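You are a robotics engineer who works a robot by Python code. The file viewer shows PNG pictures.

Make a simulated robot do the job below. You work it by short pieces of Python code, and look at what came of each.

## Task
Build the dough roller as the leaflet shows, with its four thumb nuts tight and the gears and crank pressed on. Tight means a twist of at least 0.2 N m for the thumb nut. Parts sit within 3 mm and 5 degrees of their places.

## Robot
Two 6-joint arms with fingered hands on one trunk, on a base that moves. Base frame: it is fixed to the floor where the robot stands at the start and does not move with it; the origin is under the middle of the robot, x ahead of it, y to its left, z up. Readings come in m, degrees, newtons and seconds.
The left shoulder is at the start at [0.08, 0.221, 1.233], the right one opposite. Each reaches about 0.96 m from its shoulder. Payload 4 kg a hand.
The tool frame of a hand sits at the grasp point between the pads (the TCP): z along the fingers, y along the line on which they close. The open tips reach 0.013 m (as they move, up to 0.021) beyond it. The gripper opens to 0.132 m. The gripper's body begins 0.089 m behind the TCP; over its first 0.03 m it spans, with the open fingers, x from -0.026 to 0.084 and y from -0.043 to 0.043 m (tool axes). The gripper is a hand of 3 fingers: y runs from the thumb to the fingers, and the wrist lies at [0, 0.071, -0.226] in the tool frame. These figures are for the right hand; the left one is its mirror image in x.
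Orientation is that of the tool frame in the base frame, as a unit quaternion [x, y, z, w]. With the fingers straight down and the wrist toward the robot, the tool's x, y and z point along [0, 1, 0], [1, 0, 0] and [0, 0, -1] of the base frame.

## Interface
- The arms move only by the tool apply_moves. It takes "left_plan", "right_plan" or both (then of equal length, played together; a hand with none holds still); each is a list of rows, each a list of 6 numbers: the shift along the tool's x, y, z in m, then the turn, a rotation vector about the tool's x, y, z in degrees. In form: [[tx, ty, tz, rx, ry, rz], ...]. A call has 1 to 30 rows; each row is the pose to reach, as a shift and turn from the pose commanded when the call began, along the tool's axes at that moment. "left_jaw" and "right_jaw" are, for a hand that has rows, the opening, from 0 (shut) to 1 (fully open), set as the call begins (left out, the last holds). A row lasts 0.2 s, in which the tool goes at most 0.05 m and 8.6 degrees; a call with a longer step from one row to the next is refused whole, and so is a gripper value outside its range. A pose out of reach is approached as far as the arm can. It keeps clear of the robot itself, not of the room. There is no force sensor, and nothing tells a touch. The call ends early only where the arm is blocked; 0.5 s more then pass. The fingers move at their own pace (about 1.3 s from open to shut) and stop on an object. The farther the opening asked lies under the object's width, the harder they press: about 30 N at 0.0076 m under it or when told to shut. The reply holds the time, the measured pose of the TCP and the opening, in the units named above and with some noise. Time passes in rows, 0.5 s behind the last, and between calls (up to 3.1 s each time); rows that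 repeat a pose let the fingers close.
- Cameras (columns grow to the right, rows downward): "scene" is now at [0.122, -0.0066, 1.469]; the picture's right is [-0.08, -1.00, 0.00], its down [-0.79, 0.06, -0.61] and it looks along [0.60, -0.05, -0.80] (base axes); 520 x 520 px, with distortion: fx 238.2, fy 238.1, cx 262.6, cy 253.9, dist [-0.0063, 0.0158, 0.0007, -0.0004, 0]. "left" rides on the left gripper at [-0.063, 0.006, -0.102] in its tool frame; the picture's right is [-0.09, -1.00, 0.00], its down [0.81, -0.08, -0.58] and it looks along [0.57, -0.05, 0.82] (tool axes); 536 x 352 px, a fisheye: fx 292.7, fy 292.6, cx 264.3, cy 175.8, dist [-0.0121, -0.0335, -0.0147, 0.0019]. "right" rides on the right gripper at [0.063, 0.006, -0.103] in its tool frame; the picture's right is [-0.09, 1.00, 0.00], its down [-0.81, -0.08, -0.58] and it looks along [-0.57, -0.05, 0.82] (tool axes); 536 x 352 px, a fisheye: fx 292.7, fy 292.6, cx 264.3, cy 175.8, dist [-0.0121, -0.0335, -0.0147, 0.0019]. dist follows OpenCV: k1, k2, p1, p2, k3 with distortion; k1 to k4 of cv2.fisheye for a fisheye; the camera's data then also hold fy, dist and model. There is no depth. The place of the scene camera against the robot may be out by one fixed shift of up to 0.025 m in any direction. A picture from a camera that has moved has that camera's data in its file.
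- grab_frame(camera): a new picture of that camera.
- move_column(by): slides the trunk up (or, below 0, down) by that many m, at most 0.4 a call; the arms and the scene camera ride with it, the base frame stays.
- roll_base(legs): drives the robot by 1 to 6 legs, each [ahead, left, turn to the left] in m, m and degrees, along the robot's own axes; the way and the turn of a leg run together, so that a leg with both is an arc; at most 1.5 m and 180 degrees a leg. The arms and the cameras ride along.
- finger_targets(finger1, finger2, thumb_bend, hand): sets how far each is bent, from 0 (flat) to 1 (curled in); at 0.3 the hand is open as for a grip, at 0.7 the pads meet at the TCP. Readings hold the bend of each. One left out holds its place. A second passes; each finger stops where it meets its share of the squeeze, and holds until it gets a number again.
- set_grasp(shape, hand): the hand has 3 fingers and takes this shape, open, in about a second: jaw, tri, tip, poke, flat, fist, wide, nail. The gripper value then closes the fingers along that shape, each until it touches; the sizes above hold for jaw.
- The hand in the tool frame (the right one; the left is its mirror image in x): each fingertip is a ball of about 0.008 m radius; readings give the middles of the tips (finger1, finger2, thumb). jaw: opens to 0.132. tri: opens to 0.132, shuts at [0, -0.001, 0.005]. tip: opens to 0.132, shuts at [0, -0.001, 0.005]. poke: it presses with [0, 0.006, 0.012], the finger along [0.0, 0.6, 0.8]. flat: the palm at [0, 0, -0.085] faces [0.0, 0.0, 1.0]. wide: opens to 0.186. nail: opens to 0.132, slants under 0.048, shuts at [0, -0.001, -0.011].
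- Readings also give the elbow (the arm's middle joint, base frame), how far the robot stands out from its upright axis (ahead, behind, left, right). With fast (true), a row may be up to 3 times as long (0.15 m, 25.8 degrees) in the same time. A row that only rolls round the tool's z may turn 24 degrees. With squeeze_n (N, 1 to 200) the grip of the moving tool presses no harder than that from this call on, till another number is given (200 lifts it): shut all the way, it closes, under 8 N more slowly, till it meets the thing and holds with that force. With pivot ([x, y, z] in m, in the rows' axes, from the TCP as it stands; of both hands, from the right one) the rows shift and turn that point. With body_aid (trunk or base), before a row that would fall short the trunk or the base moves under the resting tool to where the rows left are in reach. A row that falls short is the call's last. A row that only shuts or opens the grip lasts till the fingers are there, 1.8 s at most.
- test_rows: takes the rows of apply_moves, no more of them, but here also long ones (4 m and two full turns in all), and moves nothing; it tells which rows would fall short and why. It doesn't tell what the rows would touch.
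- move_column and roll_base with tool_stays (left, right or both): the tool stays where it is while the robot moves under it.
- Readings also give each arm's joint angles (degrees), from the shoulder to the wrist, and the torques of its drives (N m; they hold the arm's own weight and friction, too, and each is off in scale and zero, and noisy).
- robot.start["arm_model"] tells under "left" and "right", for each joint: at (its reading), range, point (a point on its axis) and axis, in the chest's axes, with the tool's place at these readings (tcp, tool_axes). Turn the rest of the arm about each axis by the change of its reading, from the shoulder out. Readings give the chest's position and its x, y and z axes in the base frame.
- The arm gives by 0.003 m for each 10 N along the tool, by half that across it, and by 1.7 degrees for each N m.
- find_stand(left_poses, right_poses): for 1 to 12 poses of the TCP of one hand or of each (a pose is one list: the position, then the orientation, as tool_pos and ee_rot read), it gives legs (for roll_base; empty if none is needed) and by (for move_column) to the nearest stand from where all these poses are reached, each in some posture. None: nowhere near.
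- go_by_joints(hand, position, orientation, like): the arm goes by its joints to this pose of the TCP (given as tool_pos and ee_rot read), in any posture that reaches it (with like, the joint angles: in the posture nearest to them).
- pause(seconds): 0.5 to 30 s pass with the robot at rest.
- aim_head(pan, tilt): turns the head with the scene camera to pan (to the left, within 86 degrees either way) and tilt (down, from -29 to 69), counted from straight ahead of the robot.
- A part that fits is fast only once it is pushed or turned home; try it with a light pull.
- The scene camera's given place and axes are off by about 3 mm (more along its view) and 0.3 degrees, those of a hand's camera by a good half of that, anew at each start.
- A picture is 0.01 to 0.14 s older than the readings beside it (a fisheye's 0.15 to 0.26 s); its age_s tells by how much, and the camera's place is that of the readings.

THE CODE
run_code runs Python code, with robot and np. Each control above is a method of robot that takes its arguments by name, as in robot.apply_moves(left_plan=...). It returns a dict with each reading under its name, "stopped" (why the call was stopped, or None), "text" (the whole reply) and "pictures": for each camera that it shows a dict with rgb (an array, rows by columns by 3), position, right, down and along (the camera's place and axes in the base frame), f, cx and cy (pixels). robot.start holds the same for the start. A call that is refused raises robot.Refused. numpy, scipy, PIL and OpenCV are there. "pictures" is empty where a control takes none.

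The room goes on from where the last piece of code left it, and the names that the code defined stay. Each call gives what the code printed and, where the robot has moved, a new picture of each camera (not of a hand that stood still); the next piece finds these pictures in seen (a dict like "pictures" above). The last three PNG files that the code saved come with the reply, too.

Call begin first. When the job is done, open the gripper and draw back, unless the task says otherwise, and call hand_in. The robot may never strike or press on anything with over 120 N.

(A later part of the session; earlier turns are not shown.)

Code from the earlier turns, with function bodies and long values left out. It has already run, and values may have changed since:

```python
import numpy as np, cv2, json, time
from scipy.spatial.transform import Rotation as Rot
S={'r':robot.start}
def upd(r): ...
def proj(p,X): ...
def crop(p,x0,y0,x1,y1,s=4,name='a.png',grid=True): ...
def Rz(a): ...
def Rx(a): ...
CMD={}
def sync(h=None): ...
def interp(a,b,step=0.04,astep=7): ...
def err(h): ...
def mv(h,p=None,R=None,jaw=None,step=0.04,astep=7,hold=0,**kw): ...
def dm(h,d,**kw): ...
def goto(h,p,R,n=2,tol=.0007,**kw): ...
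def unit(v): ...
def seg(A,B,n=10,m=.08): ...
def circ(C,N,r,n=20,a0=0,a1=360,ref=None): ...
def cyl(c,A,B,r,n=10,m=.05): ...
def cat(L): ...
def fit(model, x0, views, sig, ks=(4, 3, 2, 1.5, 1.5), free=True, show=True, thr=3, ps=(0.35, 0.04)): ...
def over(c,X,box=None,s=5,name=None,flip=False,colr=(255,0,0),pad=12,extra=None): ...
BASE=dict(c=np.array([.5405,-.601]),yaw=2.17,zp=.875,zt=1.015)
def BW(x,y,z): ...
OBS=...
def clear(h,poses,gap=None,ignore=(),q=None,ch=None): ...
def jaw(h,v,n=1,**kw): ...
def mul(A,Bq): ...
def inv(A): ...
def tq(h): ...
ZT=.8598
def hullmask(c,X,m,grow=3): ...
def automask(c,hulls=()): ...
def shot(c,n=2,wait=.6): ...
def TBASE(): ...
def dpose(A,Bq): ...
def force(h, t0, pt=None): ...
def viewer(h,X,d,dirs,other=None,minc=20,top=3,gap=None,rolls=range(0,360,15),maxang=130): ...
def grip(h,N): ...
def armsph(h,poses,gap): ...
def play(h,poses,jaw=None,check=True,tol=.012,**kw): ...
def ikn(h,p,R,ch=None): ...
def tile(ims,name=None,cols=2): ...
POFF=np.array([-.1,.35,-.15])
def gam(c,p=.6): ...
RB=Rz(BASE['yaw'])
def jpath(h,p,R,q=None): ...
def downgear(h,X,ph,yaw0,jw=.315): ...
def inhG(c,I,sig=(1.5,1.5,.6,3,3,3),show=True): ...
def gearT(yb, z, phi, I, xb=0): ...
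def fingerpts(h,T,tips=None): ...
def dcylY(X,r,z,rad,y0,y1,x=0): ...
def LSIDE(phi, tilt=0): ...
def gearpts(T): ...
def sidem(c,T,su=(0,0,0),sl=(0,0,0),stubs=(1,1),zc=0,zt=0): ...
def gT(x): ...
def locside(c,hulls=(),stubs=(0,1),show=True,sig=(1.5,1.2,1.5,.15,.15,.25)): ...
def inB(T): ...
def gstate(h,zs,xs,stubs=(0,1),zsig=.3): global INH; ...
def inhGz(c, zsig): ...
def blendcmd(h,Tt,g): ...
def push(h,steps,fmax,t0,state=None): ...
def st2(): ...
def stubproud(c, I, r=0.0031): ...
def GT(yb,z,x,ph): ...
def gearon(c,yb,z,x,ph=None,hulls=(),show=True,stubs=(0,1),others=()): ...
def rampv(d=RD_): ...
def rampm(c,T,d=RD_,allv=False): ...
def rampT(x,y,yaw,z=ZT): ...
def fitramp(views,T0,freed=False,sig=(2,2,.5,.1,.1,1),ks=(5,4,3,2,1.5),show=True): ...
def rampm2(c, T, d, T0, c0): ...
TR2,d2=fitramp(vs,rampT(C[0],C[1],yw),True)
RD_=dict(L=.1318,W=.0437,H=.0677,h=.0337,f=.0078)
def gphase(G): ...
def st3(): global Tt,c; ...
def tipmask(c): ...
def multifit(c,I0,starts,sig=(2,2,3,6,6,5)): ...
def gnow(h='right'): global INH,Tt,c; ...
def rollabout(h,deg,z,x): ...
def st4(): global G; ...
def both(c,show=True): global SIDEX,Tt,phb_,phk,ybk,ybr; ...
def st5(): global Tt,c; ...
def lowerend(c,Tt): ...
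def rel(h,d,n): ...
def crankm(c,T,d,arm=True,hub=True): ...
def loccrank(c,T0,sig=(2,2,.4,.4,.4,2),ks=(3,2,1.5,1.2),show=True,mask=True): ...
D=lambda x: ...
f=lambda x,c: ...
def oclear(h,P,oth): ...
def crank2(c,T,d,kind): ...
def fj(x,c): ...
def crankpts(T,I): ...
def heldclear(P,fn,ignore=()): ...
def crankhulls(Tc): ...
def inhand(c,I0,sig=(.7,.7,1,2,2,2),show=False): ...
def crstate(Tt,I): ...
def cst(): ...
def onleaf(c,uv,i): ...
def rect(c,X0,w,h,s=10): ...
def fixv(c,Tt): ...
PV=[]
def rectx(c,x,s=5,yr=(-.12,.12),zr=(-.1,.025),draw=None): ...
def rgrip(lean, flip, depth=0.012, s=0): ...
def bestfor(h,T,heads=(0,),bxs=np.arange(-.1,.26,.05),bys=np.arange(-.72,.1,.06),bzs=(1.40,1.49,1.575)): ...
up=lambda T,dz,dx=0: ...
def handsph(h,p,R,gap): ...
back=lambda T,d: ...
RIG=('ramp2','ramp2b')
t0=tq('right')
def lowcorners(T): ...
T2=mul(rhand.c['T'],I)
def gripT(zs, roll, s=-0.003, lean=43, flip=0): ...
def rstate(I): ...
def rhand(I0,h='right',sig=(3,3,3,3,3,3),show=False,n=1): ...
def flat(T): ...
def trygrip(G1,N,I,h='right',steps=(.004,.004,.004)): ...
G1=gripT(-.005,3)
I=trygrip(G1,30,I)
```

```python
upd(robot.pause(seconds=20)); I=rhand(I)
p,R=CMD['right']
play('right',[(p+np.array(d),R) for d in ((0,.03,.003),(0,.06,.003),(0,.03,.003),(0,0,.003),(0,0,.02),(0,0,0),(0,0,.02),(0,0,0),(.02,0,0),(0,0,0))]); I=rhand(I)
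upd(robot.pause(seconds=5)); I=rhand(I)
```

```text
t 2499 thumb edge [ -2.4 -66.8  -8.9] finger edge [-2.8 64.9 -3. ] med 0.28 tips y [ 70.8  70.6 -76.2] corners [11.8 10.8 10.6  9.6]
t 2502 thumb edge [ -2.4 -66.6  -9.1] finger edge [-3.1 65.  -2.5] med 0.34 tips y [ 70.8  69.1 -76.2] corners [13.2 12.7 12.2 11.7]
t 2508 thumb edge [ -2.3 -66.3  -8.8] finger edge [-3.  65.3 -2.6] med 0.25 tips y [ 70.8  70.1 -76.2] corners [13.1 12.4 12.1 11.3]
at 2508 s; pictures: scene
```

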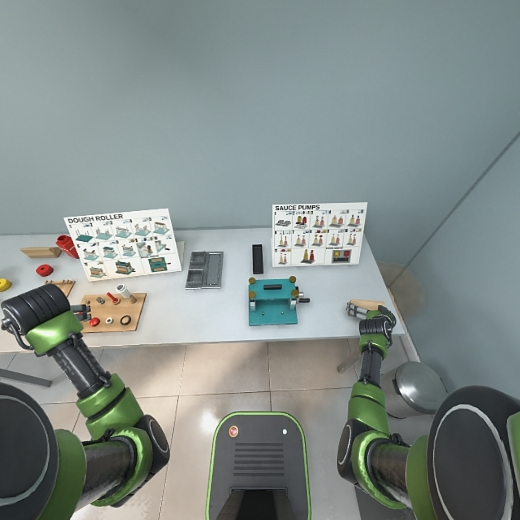

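```python
def pinm(c,x,y,r,zt):
    A,B=BW(x,y,.8795),BW(x,y,zt-.0015); v=c['position']-A
    return cat([cyl(c,A,B,r,6),circ(BW(x,y,zt-.0003),[0,0,1],r-.0008,6,-50,50,ref=-v),circ(BW(x,y,.878),[0,0,1],r,6,-60,60,ref=v)])
ims=[]
for v in PV: v.pop('mask',None)
f=lambda x,c: cat([pinm(c,-.052+x[0]*1e-3,-.038+x[1]*1e-3,.003+x[2]*1e-3,.89+x[3]*1e-3)]+([pinm(c,-.052+x[4]*1e-3,.038+x[5]*1e-3,.003+x[2]*1e-3,.89+x[3]*1e-3)] if c['position'][1]<-.75 else []))
x=fit(f,[0]*6,PV,(1.5,1.5,.7,1,1.5,1.5),ks=(3,2,1.5,1.2),free=False,thr=2)
tile([over(v,f(x,v)[0],None,10,pad=10) for v in PV])
TFRONT=(BW(-.066,0,.878),RB); TBACK=(BW(.066,0,.878),RB@Rz(180))
for k in RIG: OBS.pop(k)
def rampsph(T,I):
    Tr=mul(T,I); V=rampv(); L=[Tr[0]+Tr[1]@[a,y,b] for a,b in V+[(.0218,.02),(.0218,.045),(0,0)] for y in np.linspace(-.066,.066,23)]; return np.array(L),np.zeros(len(L))
def toolfor(Tr,I): return mul(Tr,inv(I))
way=[(np.array([.47,-.97,.885]),Rz(-2)),(BW(-.10,-.30,.905),RB),(BW(-.10,-.15,.91),RB),(BW(-.10,0,.91),RB)]
P=[]; last=CMD['right']
for Tr in way: T=toolfor(Tr,I); P+=interp(last,T,.02,3); last=T
print(len(P),clear('right',P,.13),heldclear(P,lambda T:rampsph(T,I)),[round(ikn('right',*T)[1]) for T in P[::3]])
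```

```text
fit [-0.0594 -2.6281  1.678  -0.6996 -0.3091  1.8616] 
 sd [0.0909 0.2283 0.0739 0.1843 0.1212 0.4033] med px 0.21 n 161/168
22 [(40, 'nut3'), (41, 'nut2'), (42, 'stackL')] [(18, 'table'), (33, 'plate'), (34, 'nut2')] [35, 23, 15, 12, 12, 16, 23, 30]
at 2508 s; pictures: v154.png
```

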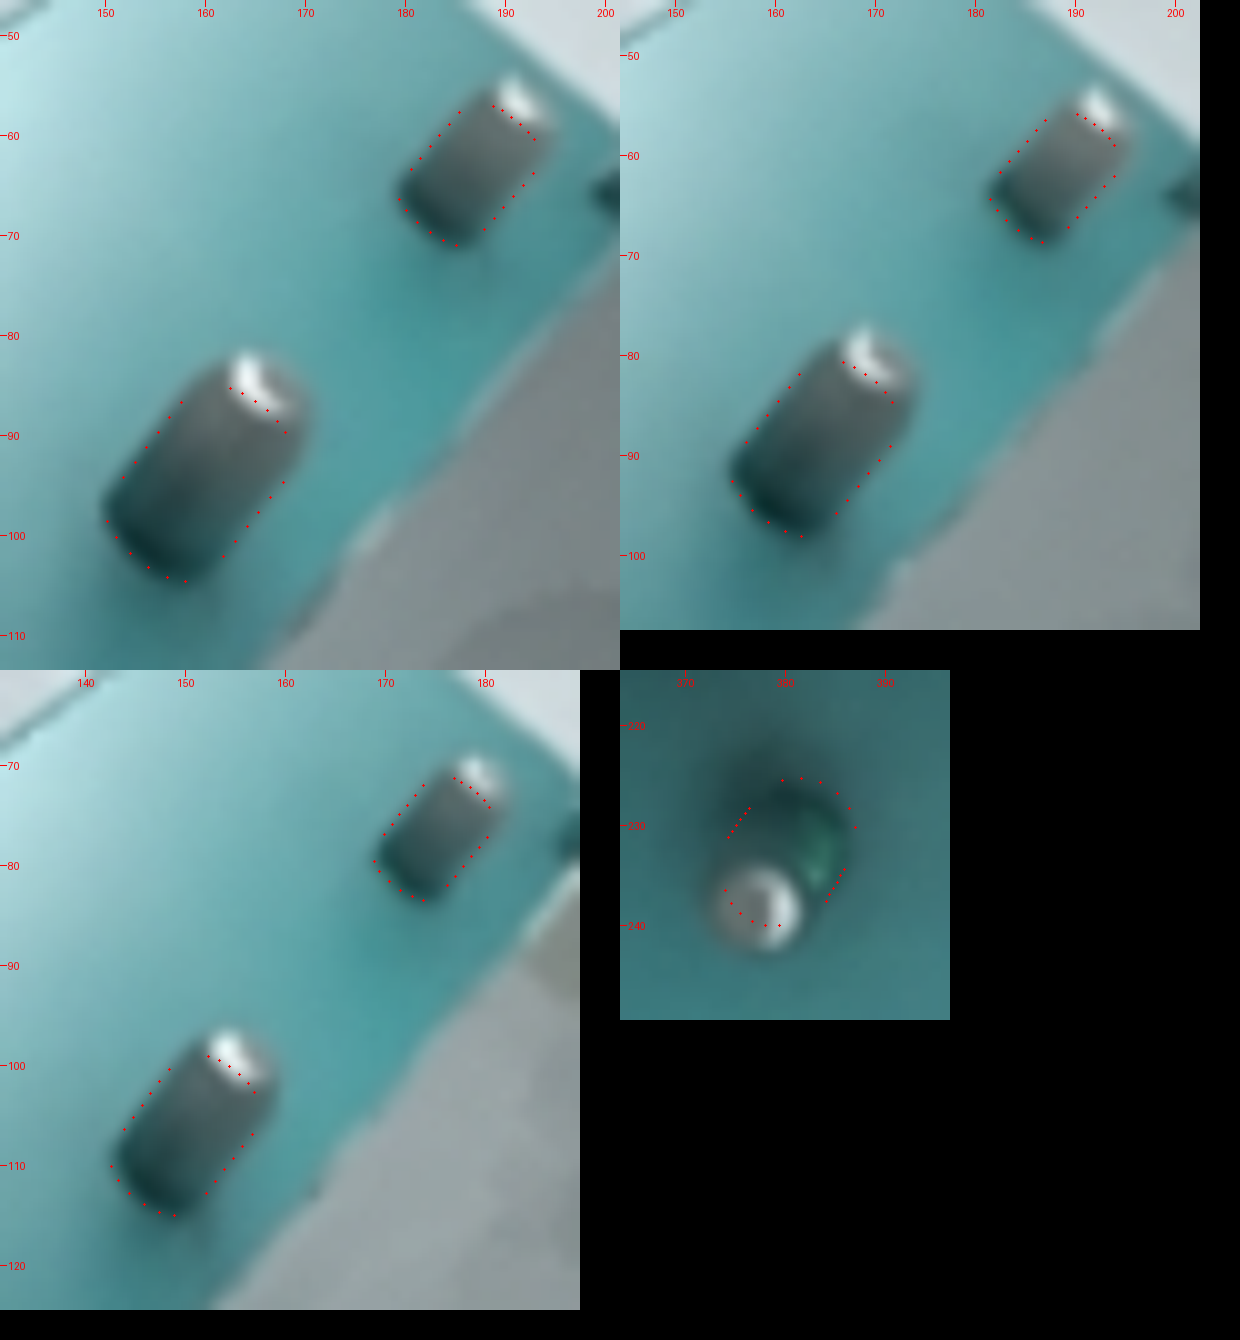

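```python
play('right',P[:10]); I=rhand(I)
play('right',P[10:]); I=rhand(I,n=2); c=rhand.c
tile([crop(gam(c,.8),0,0,536,352,3,None)],cols=1)
print(POFF)
```

```text
t 2511 thumb edge [ -2.2 -66.3  -8.7] finger edge [-3.  65.4 -3.1] med 0.35 tips y [ 70.8  70.1 -76.2] corners [48.6 48.  48.7 48.1]
t 2515 thumb edge [ -2.2 -66.1  -8.5] finger edge [-3.3 65.6 -2.2] med 0.34 tips y [ 70.8  70.1 -76.2] corners [49.6 49.1 49.9 49.5]
[-0.1   0.35 -0.15]
at 2515 s; pictures: scene, right, v155.png
```

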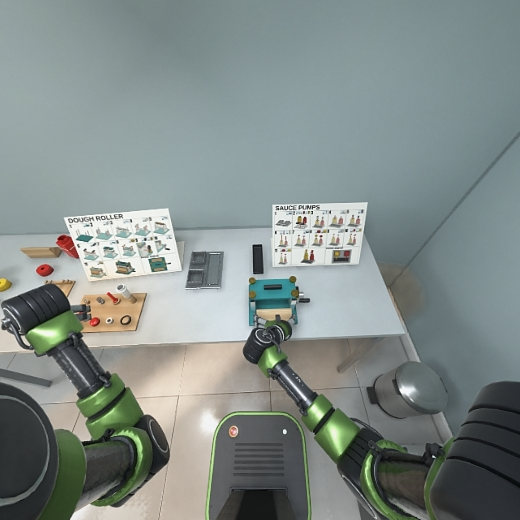

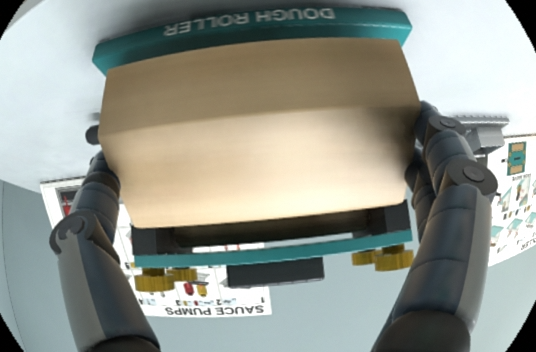

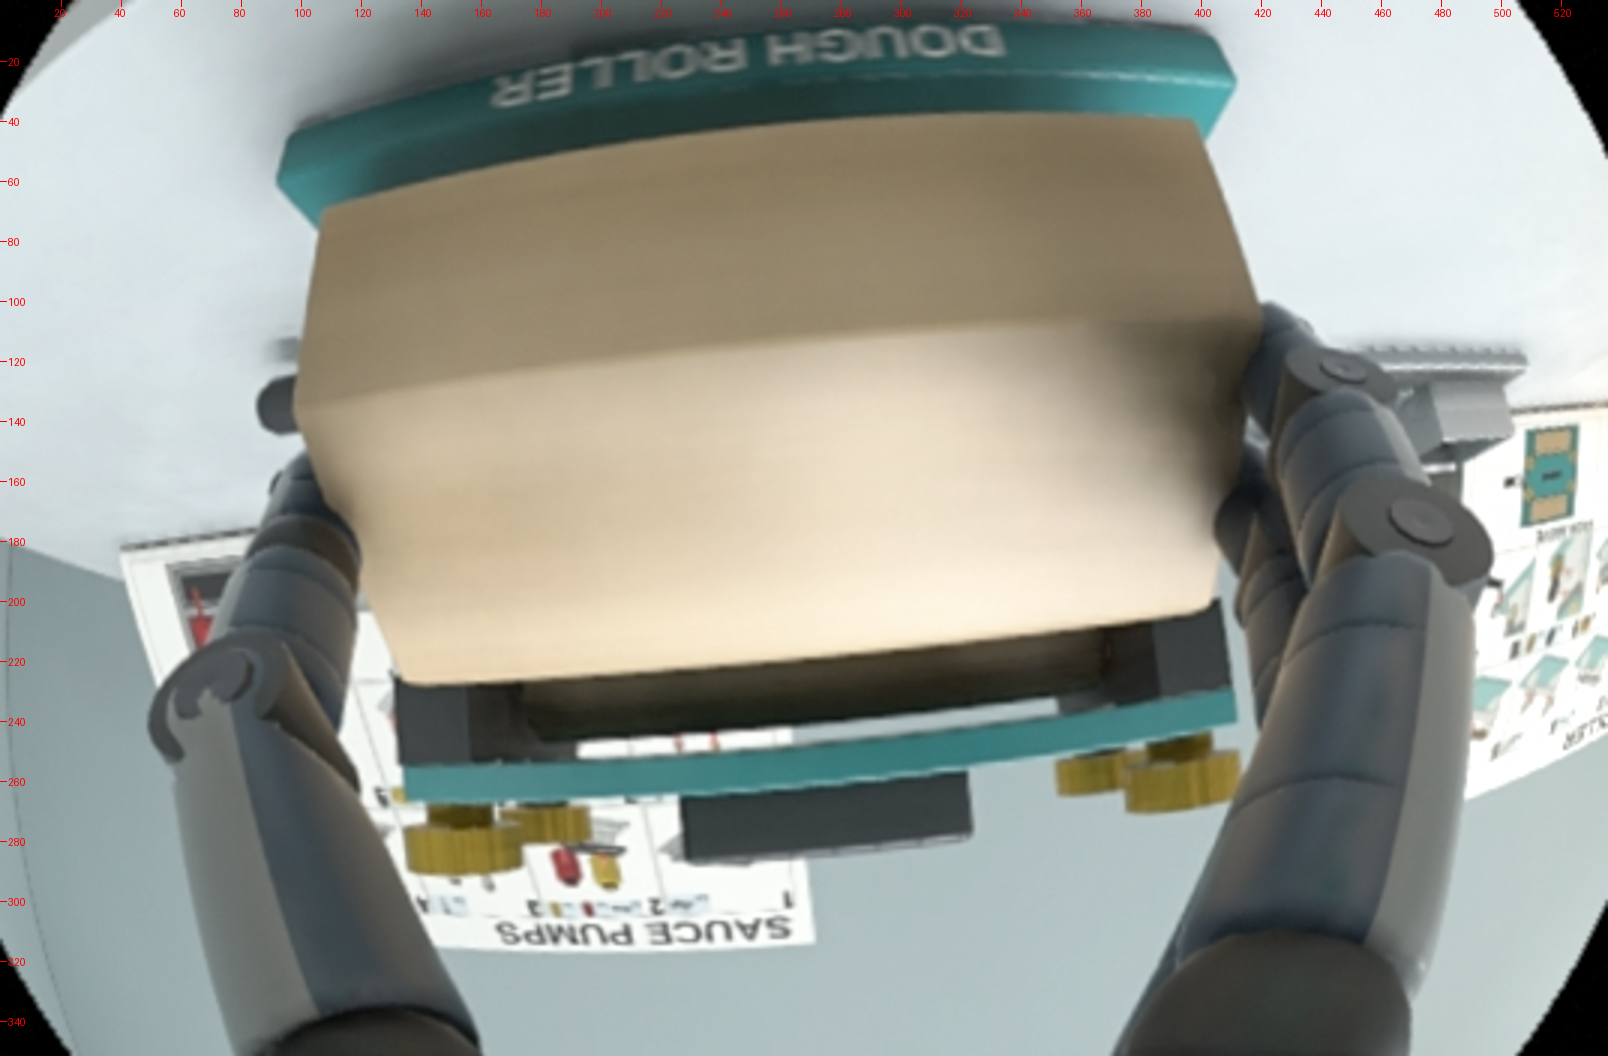

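```python
def frontm(c,T,sg=-1,e=0):
    O,R=T; Wd=lambda x,y,z:O+R@np.array([sg*x,y,z]); L=[]; b=.095+e*1e-3; w=.1+e*1e-3
    L+=[seg(Wd(b,-.095,.878+e*1e-3),Wd(b,.095,.878+e*1e-3),20,.02)]
    for s in (1,-1):
        L+=[seg(Wd(b-.004,s*w,.878+e*1e-3),Wd(.045,s*w,.878+e*1e-3),12),seg(Wd(b,s*w,ZT+.003),Wd(b,s*w,.875),6)]
        L+=[seg(Wd(.042,s*.089,.885),Wd(.042,s*.089,.97),14),seg(Wd(.042,s*.089,.973),Wd(.042,s*.089,.991),8),seg(Wd(.042,s*.071,.973),Wd(.042,s*.071,.991),8),seg(Wd(.042,s*.071,.93),Wd(.042,s*.071,.97),8)]
        L+=[seg(Wd(.042,s*.072,.9718),Wd(.042,s*.088,.9718),6)]
    px=-sg*0+sg*POFF[0]*1e-3; py=POFF[1]*1e-3
    for z in (.9918,.9998): L.append(seg(Wd(.042+px,-.089+py,z),Wd(.042+px,.089+py,z),30,.02))
    for s in (1,-1): L.append(seg(Wd(.042+px,s*.089+py,.9925),Wd(.042+px,s*.089+py,.999),4))
    return cat(L)
def ramphull(Tr,m=.002):
    a=RD_['W']/2+m; V=[(a,-m),(a,RD_['H']+m),(a-RD_['f']-m,RD_['H']+m),(-a,RD_['h']+m),(-a,-m)]
    return np.array([Tr[0]+Tr[1]@[x,y,z] for x,z in V for y in np.linspace(-.0659-m,.0659+m,9)])
def maskramp(c,Tr):
    automask(c); V=ramphull(Tr).reshape(5,9,3)
    for j in range(8): hullmask(c,V[:,j:j+2].reshape(-1,3),c['mask'])
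def locfront(c,Tr,sg=-1,show=True,sig=(1.5,1.5,1.5,.15,.15,.25)):
    maskramp(c,Tr) if Tr is not None else automask(c)
    f=lambda x,c: frontm(c,gT(x),sg,x[6]-.4)
    x=fit(f,[0]*7,[c],tuple(sig)+(.25,),ks=(5,4,3,2,1.5),free=False,show=show,thr=2); locfront.x=x
    X=f(x,c)[0]; a=np.round(proj(c,X)).astype(int); ok=(a[:,0]>=0)&(a[:,0]<536)&(a[:,1]>=0)&(a[:,1]<352); a[~ok]=0; ok&=c['mask'][a[:,1],a[:,0]]>0
    locfront.im=over(gam(c,.8),X[ok],(40,0,500,330),4)
    return mul(TBASE(),mul(inv(gT(x)),c['T']))
def relplace(Tr,TP):
    D=mul(inv(TP),Tr); h=[D[0]+D[1]@[.014,s*.04,0] -[.014,s*.04,0] for s in (1,-1)]
    print('holes off (inward,along,up) mm',np.round(h[0]*1e3,1),np.round(h[1]*1e3,1),'turn',np.round(np.degrees(Rot.from_matrix(D[1]).as_rotvec()),1)); return D
Tt=locfront(c,mul(c['T'],I)); print(dpose(Tt,c['T'])); relplace(mul(Tt,I),TFRONT)
tile([locfront.im],cols=1)
```

```text
fit [ 0.0674 -0.3522 -0.8403 -0.0132 -0.1336 -0.106  -0.4175] 
 sd [0.3412 0.1861 0.1665 0.0736 0.1425 0.1482 0.1151] med px 0.48 n 97/212
(array([-0.24,  0.16,  1.1 ]), array([0.01, 0.13, 0.11]))
holes off (inward,along,up) mm [-32.4   0.6  32.4] [-32.5   0.6  32.1] turn [ 0.2  0.6 -0.1]
at 2515 s; pictures: v156.png
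```

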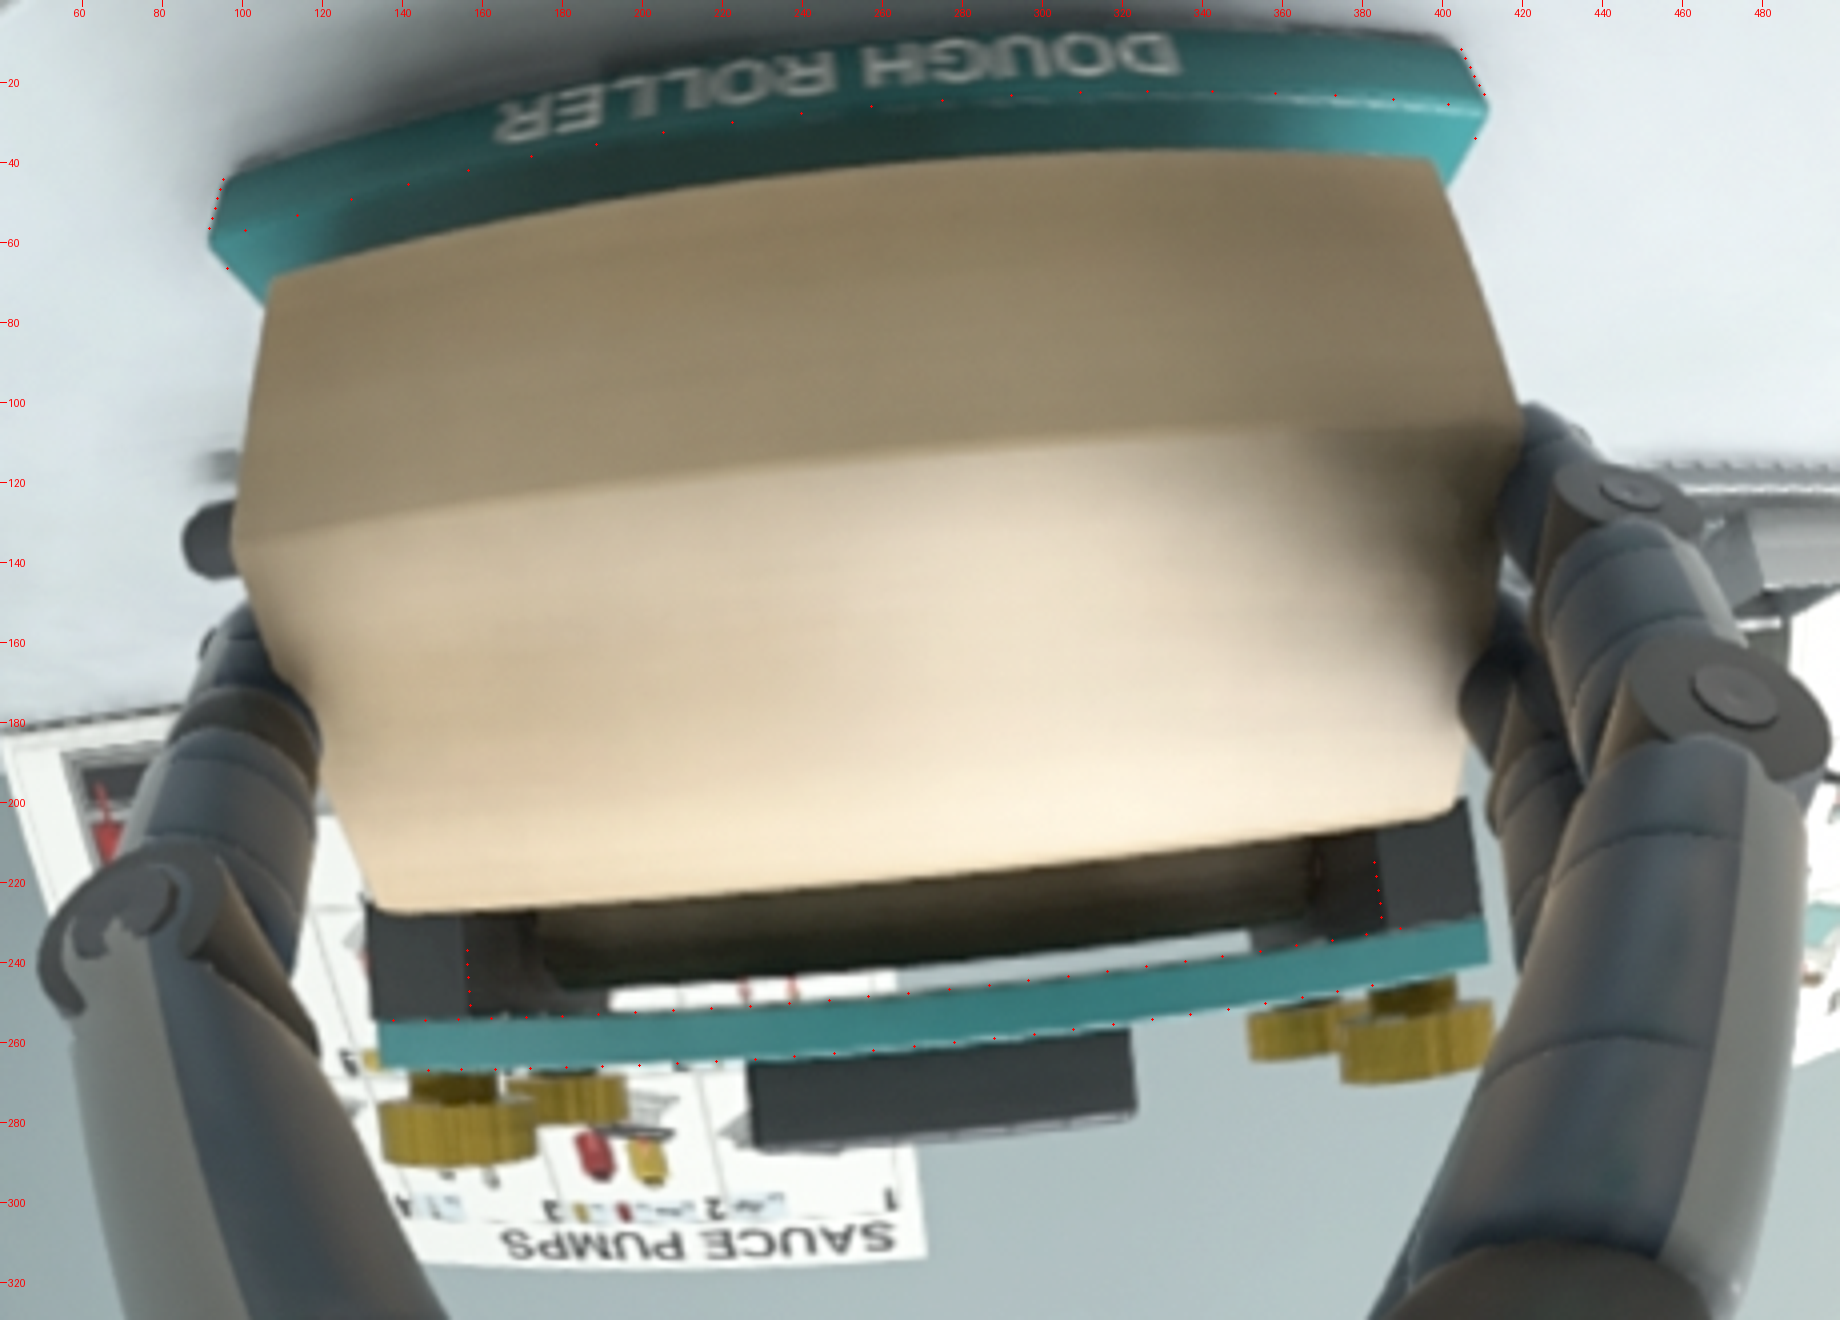

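```python
sync('right'); CMD['right']=(CMD['right'][0]+.7*(Tt[0]-c['T'][0]),CMD['right'][1])
T=toolfor((BW(-.072,0,.900),RB),I); print(clear('right',[T],.13)); mv('right',*T,step=.008)
I=rhand(I,n=2); c=rhand.c; Tt=locfront(c,rhand.T); relplace(mul(Tt,I),TFRONT)
X=BW(-.055,.04,.89); oth=armsph('right',[CMD['right']],.13)
VA=viewer('left',X,.2,[RB@unit([a,-1,-b]) for a in (0,.05,.1,.2) for b in (.15,.25,.35,.5)],oth,minc=15,maxang=170,top=6)
```

```text
[(13, 'nut2'), (15, 'stackL'), (15, 'top')]
t 2517 thumb edge [ -2.4 -66.5  -8.5] finger edge [-3.3 65.2 -2.7] med 0.32 tips y [ 70.8  70.1 -76.2] corners [42.  41.6 42.4 42. ]
fit [-0.5138 -0.1309  0.1182  0.0584 -0.1174 -0.0639 -0.5655] 
 sd [0.2409 0.1724 0.1463 0.0642 0.1376 0.1215 0.0774] med px 0.21 n 90/212
holes off (inward,along,up) mm [-6.3  0.2 23.7] [-6.1  0.2 23.5] turn [0.1 0.7 0.1]
[ 0.4637 -0.4897  0.9095] 19 (17, 'nut2') [ 0.2205 -0.9198 -0.3246] 165 94
[ 0.4634 -0.4883  0.9026] 10 (17, 'nut2') [ 0.2264 -0.9445 -0.2381] 165 95
[ 0.471  -0.4882  0.9098] 9 (15, 'nut2') [ 0.1295 -0.9355 -0.3289] 165 99
at 2517 s; pictures: scene, right
```

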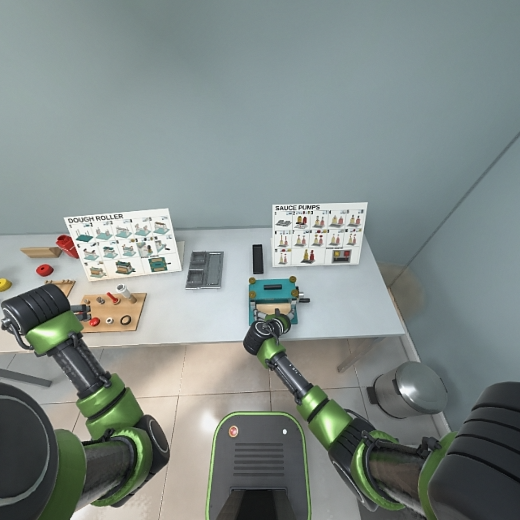

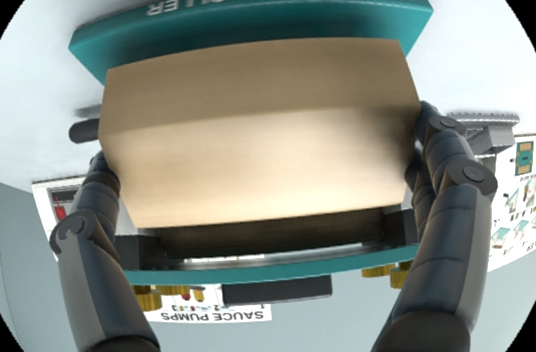

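```python
def rcheck(h,TP,sg,n=2):
    global I
    I=rhand(I,h,n=n); c=rhand.c; Tt=locfront(c,rhand.T,sg,show=False); D=relplace(mul(Tt,I),TP); rcheck.Tt=Tt; rcheck.D=D; return D
def rcorr(h,TP,up,g=.8,gr=.6,dx=0,dy=0):
    # move so that the ramp comes over its place, 'up' above it
    Tr=mul(rcheck.Tt,I); goal=(TP[0]+TP[1]@[dx,dy,0]+[0,0,up],TP[1]); piv=Tr[0]+Tr[1]@[.014,0,0]; pg=goal[0]+goal[1]@[.014,0,0]
    rv=Rot.from_matrix(goal[1]@Tr[1].T).as_rotvec()*gr; Rr=Rot.from_rotvec(rv).as_matrix(); d=pg-piv; d=np.where(np.abs(d)>.0025,d,d*g)
    p,R=CMD[h]; mv(h,piv+Rr@(p-piv)+d,Rr@R,step=.003,astep=1)
rcheck.Tt=Tt; rcorr('right',TFRONT,.019); D=rcheck('right',TFRONT,-1)
tile([locfront.im],cols=1)
```

```text
t 2518 thumb edge [ -2.5 -66.4  -8.4] finger edge [-3.3 65.2 -2.6] med 0.34 tips y [ 70.8  70.1 -76.2] corners [37.3 37.1 37.4 37.3]
holes off (inward,along,up) mm [ 0.2 -0.7 19.5] [ 0.3 -0.7 19.3] turn [0.2 0.3 0.1]
at 2518 s; pictures: scene, right, v157.png
```

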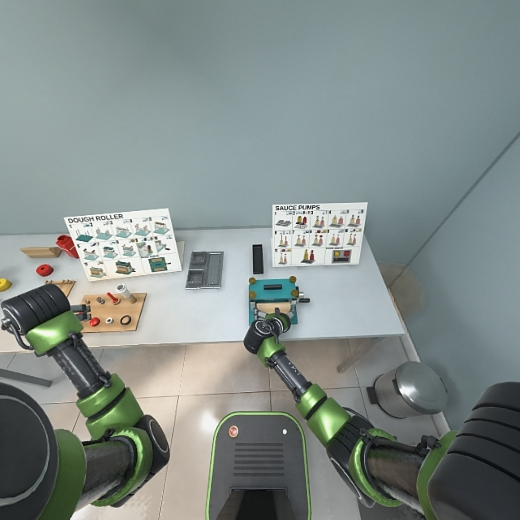

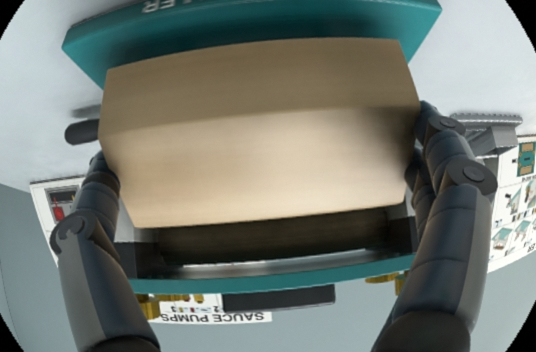

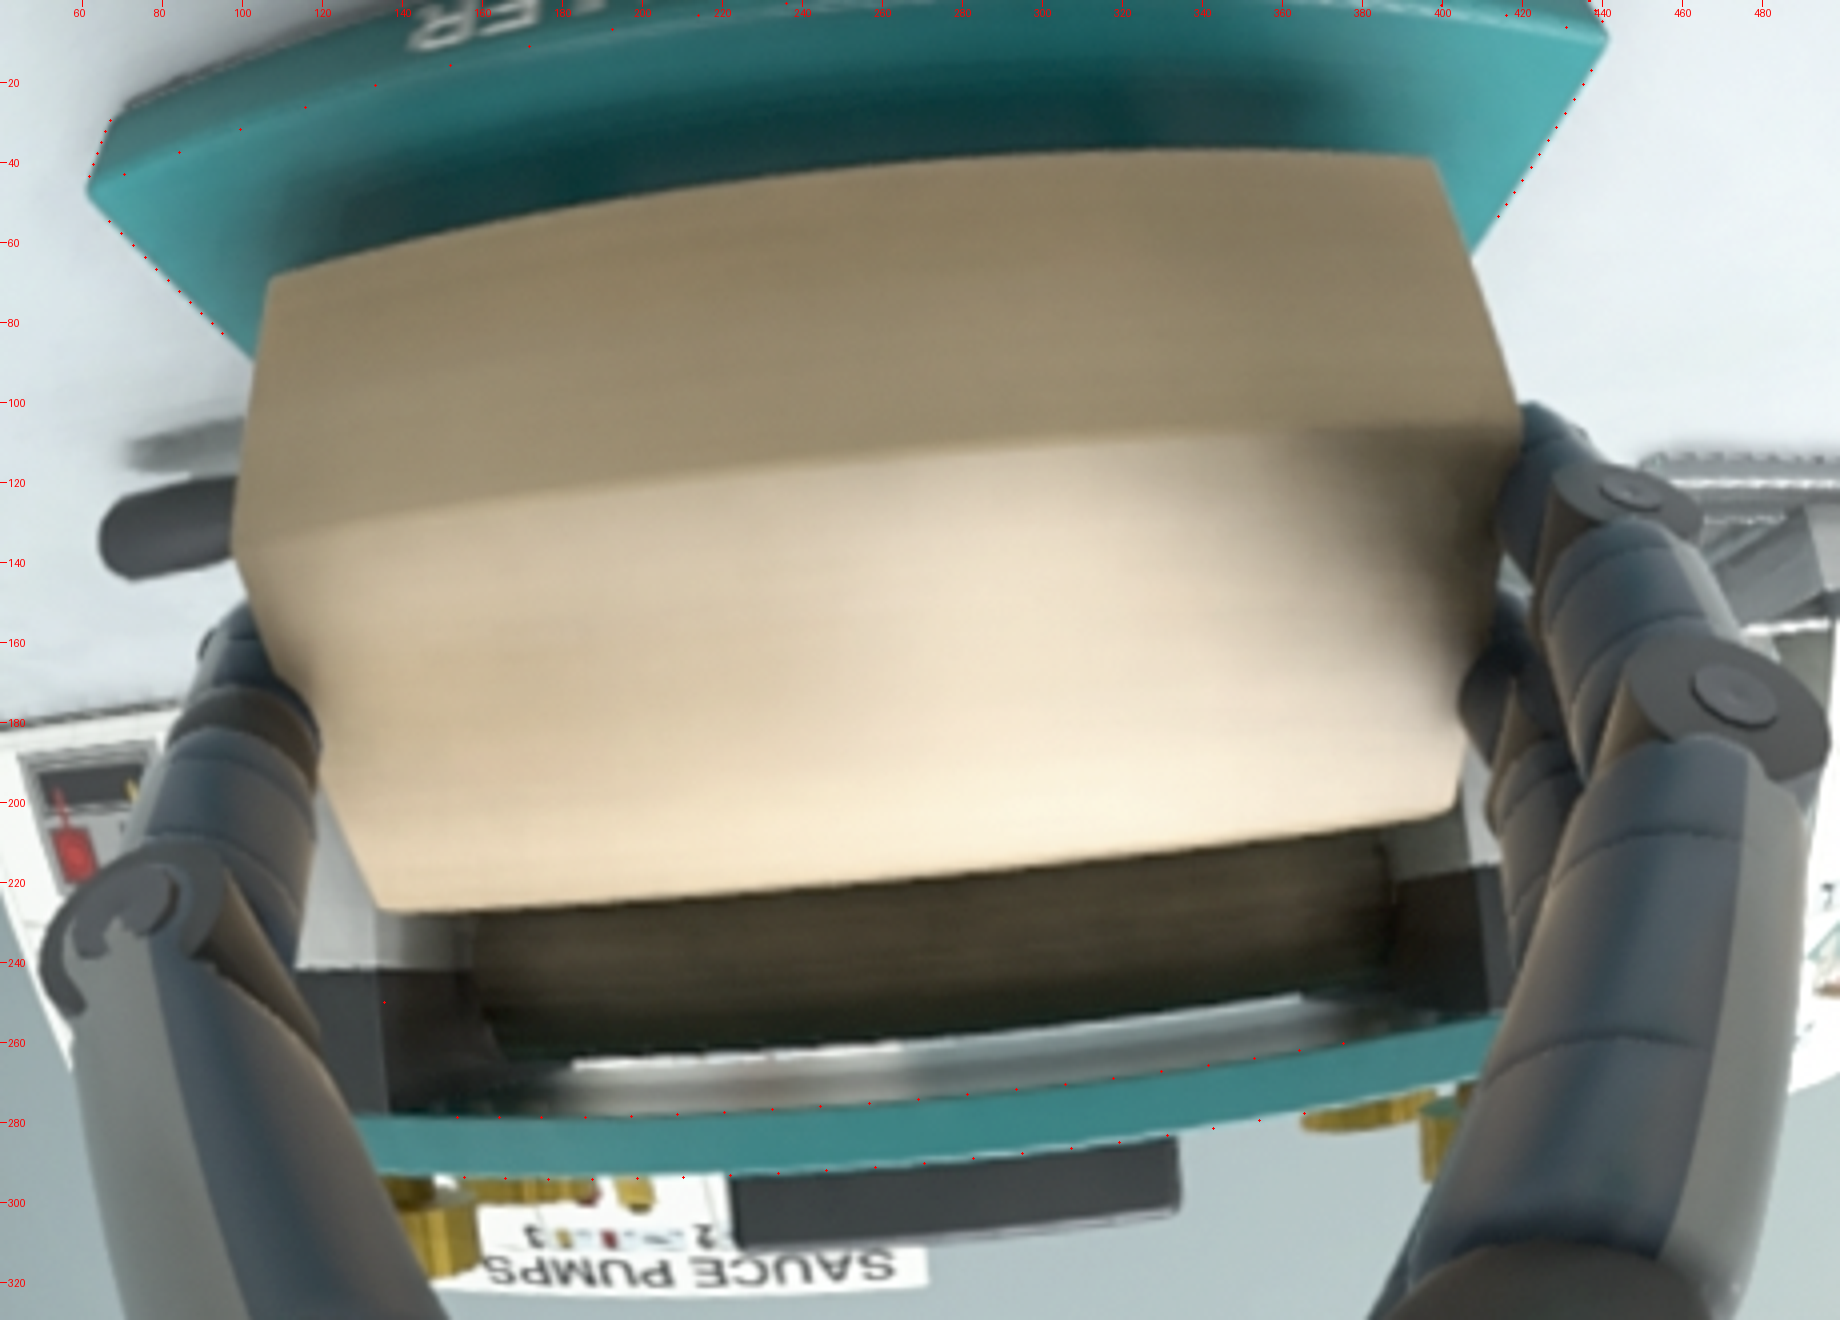

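```python
dm('right',RB@np.array([-.0001,.0005,-.002]),step=.002); t0=tq('right')
def rdown(h,TP,sg,steps,t0,fmax=5):
    for s in steps:
        dm(h,(0,0,-s),step=.002); F=force(h,t0); print('F',np.round(F,1),'err',err(h)[0]); D=rcheck(h,TP,sg,1)
        if F[2]>fmax: print('contact'); return False
    return True
rdown('right',TFRONT,-1,[.002]*4,t0)
```

```text
F [-1.  -0.4  0.3  0.1  0.   0.1] err [-1.1  0.3  2.8]
t 2520 thumb edge [ -2.4 -66.6  -8.2] finger edge [-3.2 65.1 -2.8] med 0.40 tips y [ 70.8  70.1 -76.2] corners [33.7 33.3 33.6 33.2]
holes off (inward,along,up) mm [-0.3 -0.3 15.4] [-0.1 -0.3 15.1] turn [0.2 0.  0.2]
F [ 0.6 -0.9 -0.8  0.1  0.1  0.1] err [0.8 0.1 0.8]
t 2521 thumb edge [ -2.3 -66.8  -8.6] finger edge [-3.  64.9 -3.3] med 0.36 tips y [ 70.8  70.1 -76.2] corners [30.6 30.2 30.4 30.1]
holes off (inward,along,up) mm [-0.4  0.3 13.3] [-0.1  0.3 13.1] turn [ 0.2 -0.2  0.2]
F [-1.  -0.5  0.5  0.1  0.   0.1] err [-0.  -0.5  2.1]
t 2522 thumb edge [ -2.5 -66.2  -8.2] finger edge [-3.3 65.4 -2.1] med 0.38 tips y [ 70.8  70.1 -76.2] corners [28.6 28.7 28.8 28.9]
holes off (inward,along,up) mm [ 0.3  0.3 10.5] [ 0.2  0.3 10.6] turn [-0.1  0.3 -0.1]
F [-1.4 -0.3  0.9  0.1  0.1  0.1] err [-1.3  0.3  1.4]
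t 2524 thumb edge [ -2.5 -66.4  -8. ] finger edge [-3.3 65.2 -2.3] med 0.34 tips y [ 70.8  70.1 -76.2] corners [26.6 26.4 26.8 26.6]
holes off (inward,along,up) mm [ 0.4 -0.   8.4] [ 0.5 -0.   8.3] turn [0.1 0.4 0. ]
at 2524 s; pictures: scene, right
```

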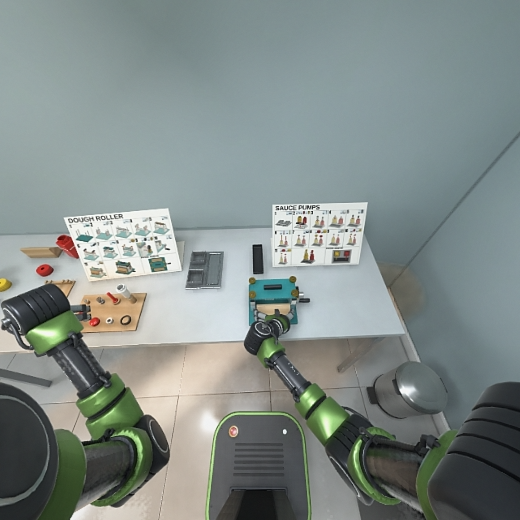

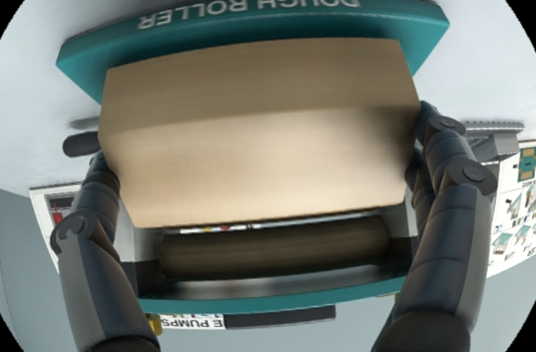

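```python
rdown('right',TFRONT,-1,[.003,.003,.002,.002,.002,.002,.002],t0,fmax=7)
tile([locfront.im],cols=1)
```

```text
F [-0.3 -0.5  0.   0.1  0.   0.1] err [ 1.  -0.7  1.7]
t 2525 thumb edge [ -2.6 -66.9  -8.1] finger edge [-3.2 64.8 -2.6] med 0.33 tips y [ 70.8  69.  -76.2] corners [24.  23.8 24.6 24.4]
holes off (inward,along,up) mm [-0.2 -0.7  6.2] [ 0.  -0.7  6.1] turn [0.1 1.  0.2]
F [ 0.6 -0.6 -0.2  0.1  0.1  0.1] err [ 1.4 -0.8  1.7]
t 2526 thumb edge [ -2.1 -67.1  -6.6] finger edge [-3.3 64.6 -2.2] med 0.32 tips y [ 69.4  67.4 -74.4] corners [20.5 19.  21.3 19.9]
holes off (inward,along,up) mm [-1.1  0.2  1.7] [-0.3  0.2  1.1] turn [0.4 1.2 0.5]
F [ 1.  -0.7  0.4  0.1  0.1  0.2] err [ 0.1 -1.6  2.6]
t 2528 thumb edge [ -2.4 -67.   -6.6] finger edge [-3.3 64.7 -2.2] med 0.35 tips y [ 69.4  67.4 -74.4] corners [19.  18.2 19.2 18.3]
holes off (inward,along,up) mm [-1.3  0.   0.5] [-0.2  0.   0.2] turn [0.2 0.3 0.8]
F [ 0.  -0.7  4.  -0.   0.   0.2] err [-0.4 -0.4  3.4]
t 2529 thumb edge [ -2.5 -67.1  -6.6] finger edge [-3.3 64.6 -2.4] med 0.27 tips y [ 69.4  67.4 -74.4] corners [18.6 17.8 18.5 17.7]
holes off (inward,along,up) mm [-1.2 -0.1  0.3] [ 0.  -0.1  0.1] turn [ 0.2 -0.1  0.9]
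F [-1.5 -0.9  7.6 -0.   0.1  0.1] err [-0.3 -0.4  5.2]
t 2530 thumb edge [ -2.5 -67.4  -7.3] finger edge [-3.5 64.4 -2.8] med 0.30 tips y [ 68.   67.4 -74.3] corners [18.6 18.  18.6 18.1]
holes off (inward,along,up) mm [-0.9 -0.2  0.2] [ 0.  -0.2  0.1] turn [0.1 0.1 0.7]
contact
at 2530 s; pictures: scene, right, v158.png
```

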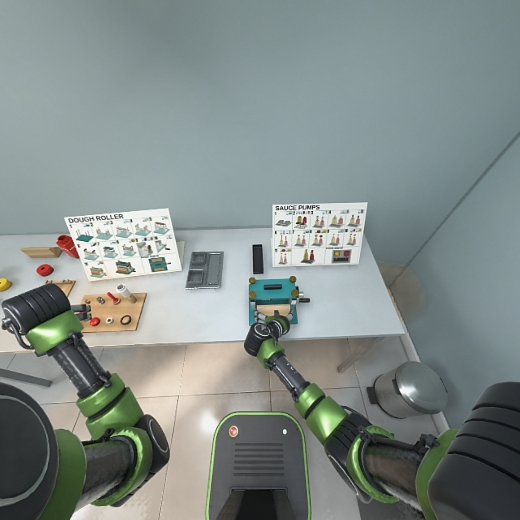

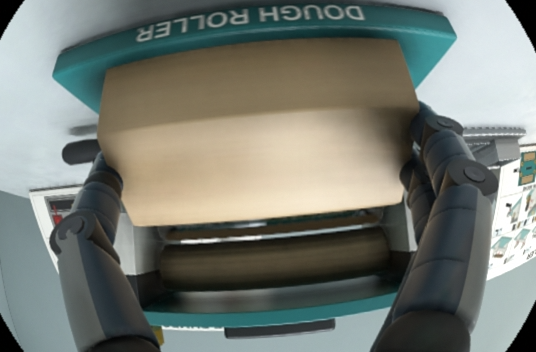

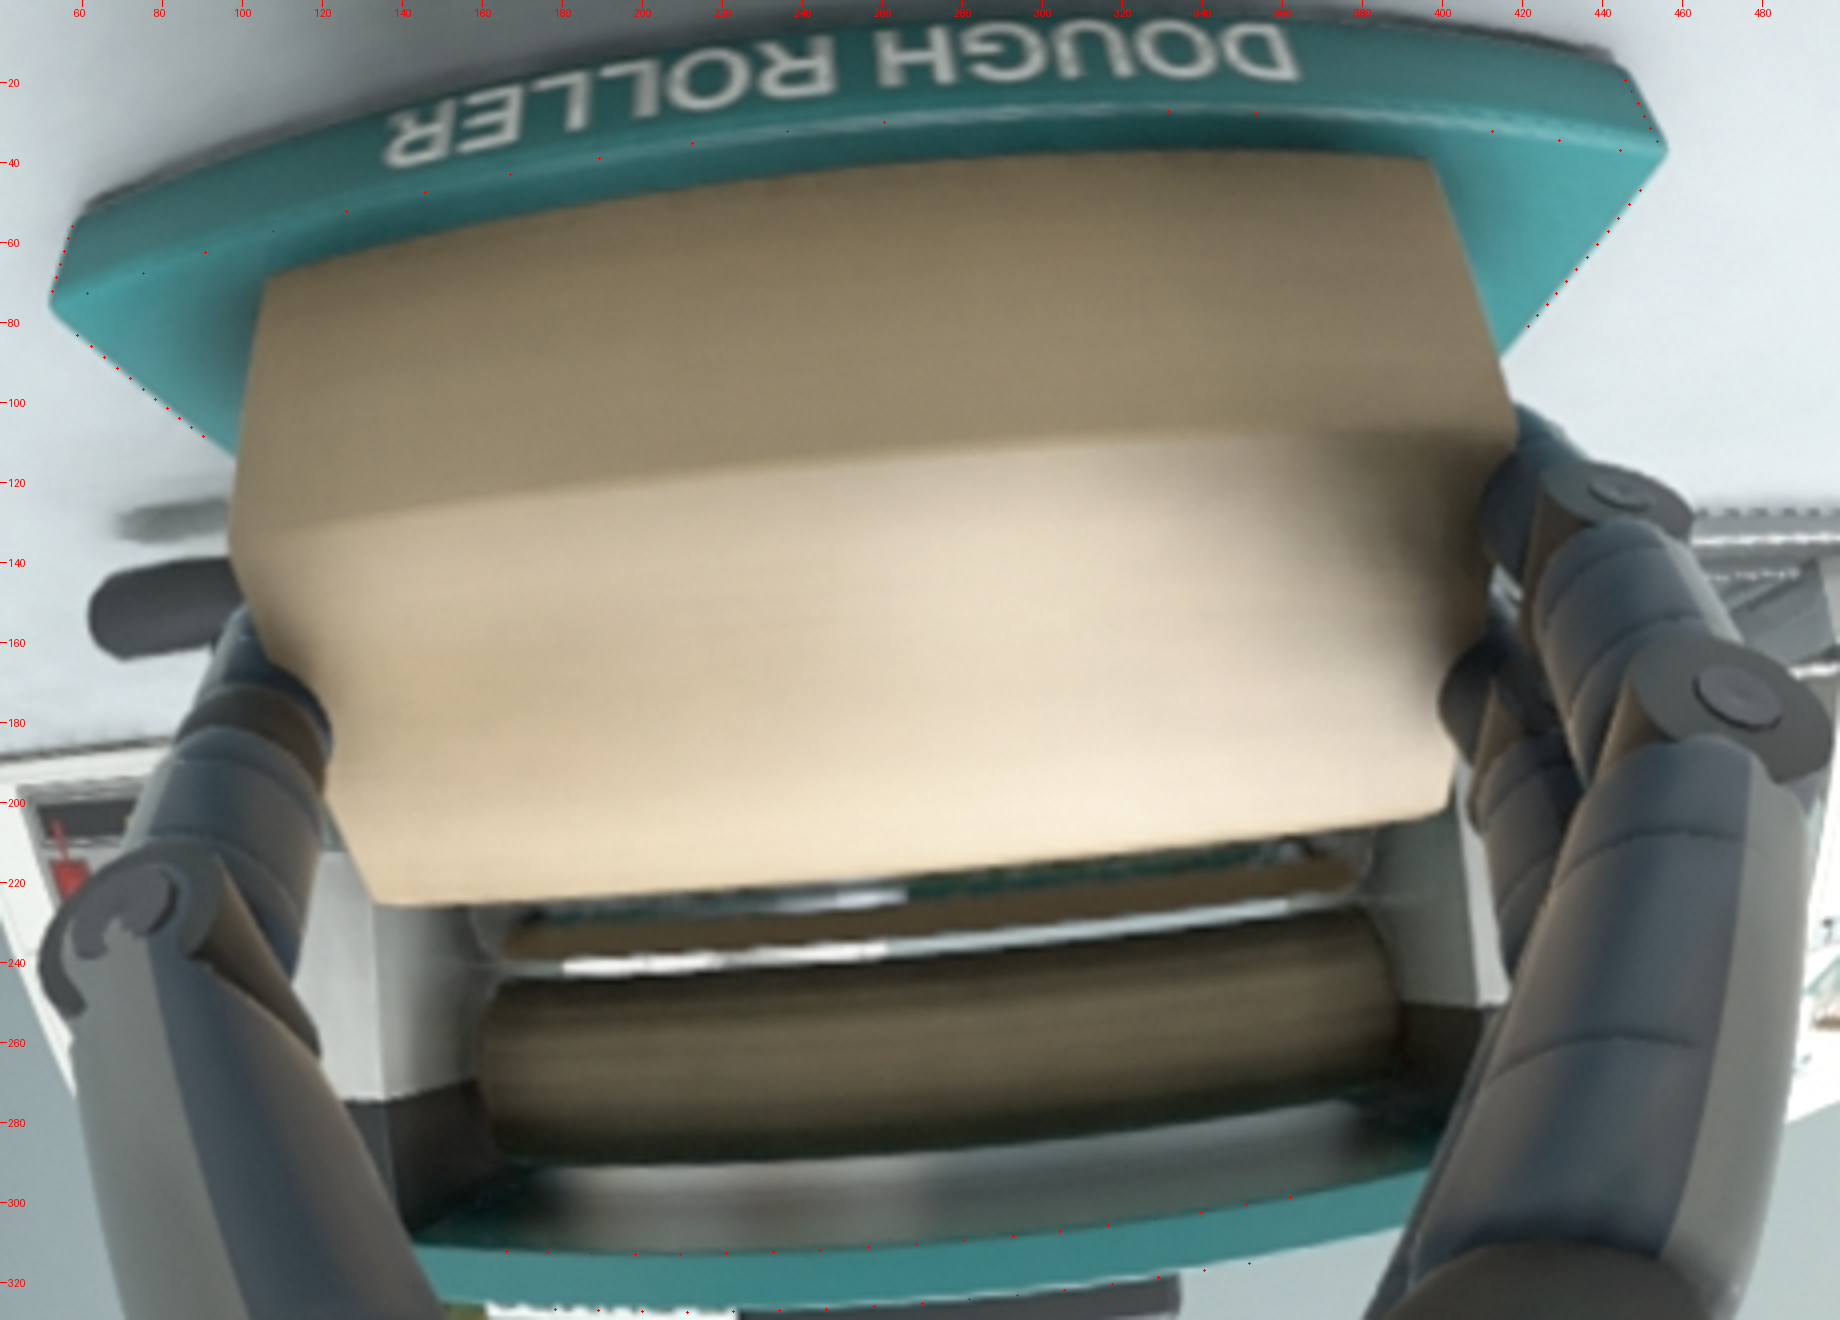

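```python
dm('right',(0,0,.003),step=.003); jaw('right',.92)
D=rcheck('right',TFRONT,-1)
sync('right'); T=back(CMD['right'],.06); print(clear('right',interp(CMD['right'],T,.01,3)))
mv('right',*T,step=.015)
I=mul(inv(CMD['right']),TFRONT); D=rcheck('right',TFRONT,-1)
OBS['rampF']=(BW(-.066,0,0)[:2],BASE['yaw'],(.022,.066),.92); OBS['rampFb']=(BW(-.056,0,0)[:2],BASE['yaw'],(.012,.066),.946)
tile([locfront.im],cols=1)
```

```text
t 2533 thumb edge [ -3.1 -67.   -7.6] finger edge [-4.1 64.7 -2.9] med 0.27 tips y [ 93.   94.  -95.4] corners [18.3 17.8 18.6 18.1]
holes off (inward,along,up) mm [ 0.2 -0.5  0.3] [ 0.5 -0.5  0.3] turn [0.  0.5 0.2]
[(24, 'nut2'), (25, 'nut3'), (26, 'stackL')]
t 2535 thumb edge [ -3.1 -64.9  53.3] finger edge [-4.6 66.7 59.1] med 0.19 tips y [ 93.   94.  -95.4] corners [17.5 17.6 17.4 17.5]
holes off (inward,along,up) mm [ 1.1 -0.7  0. ] [ 0.9 -0.7  0.1] turn [-0.   0.  -0.2]
at 2535 s; pictures: scene, right, v159.png
```

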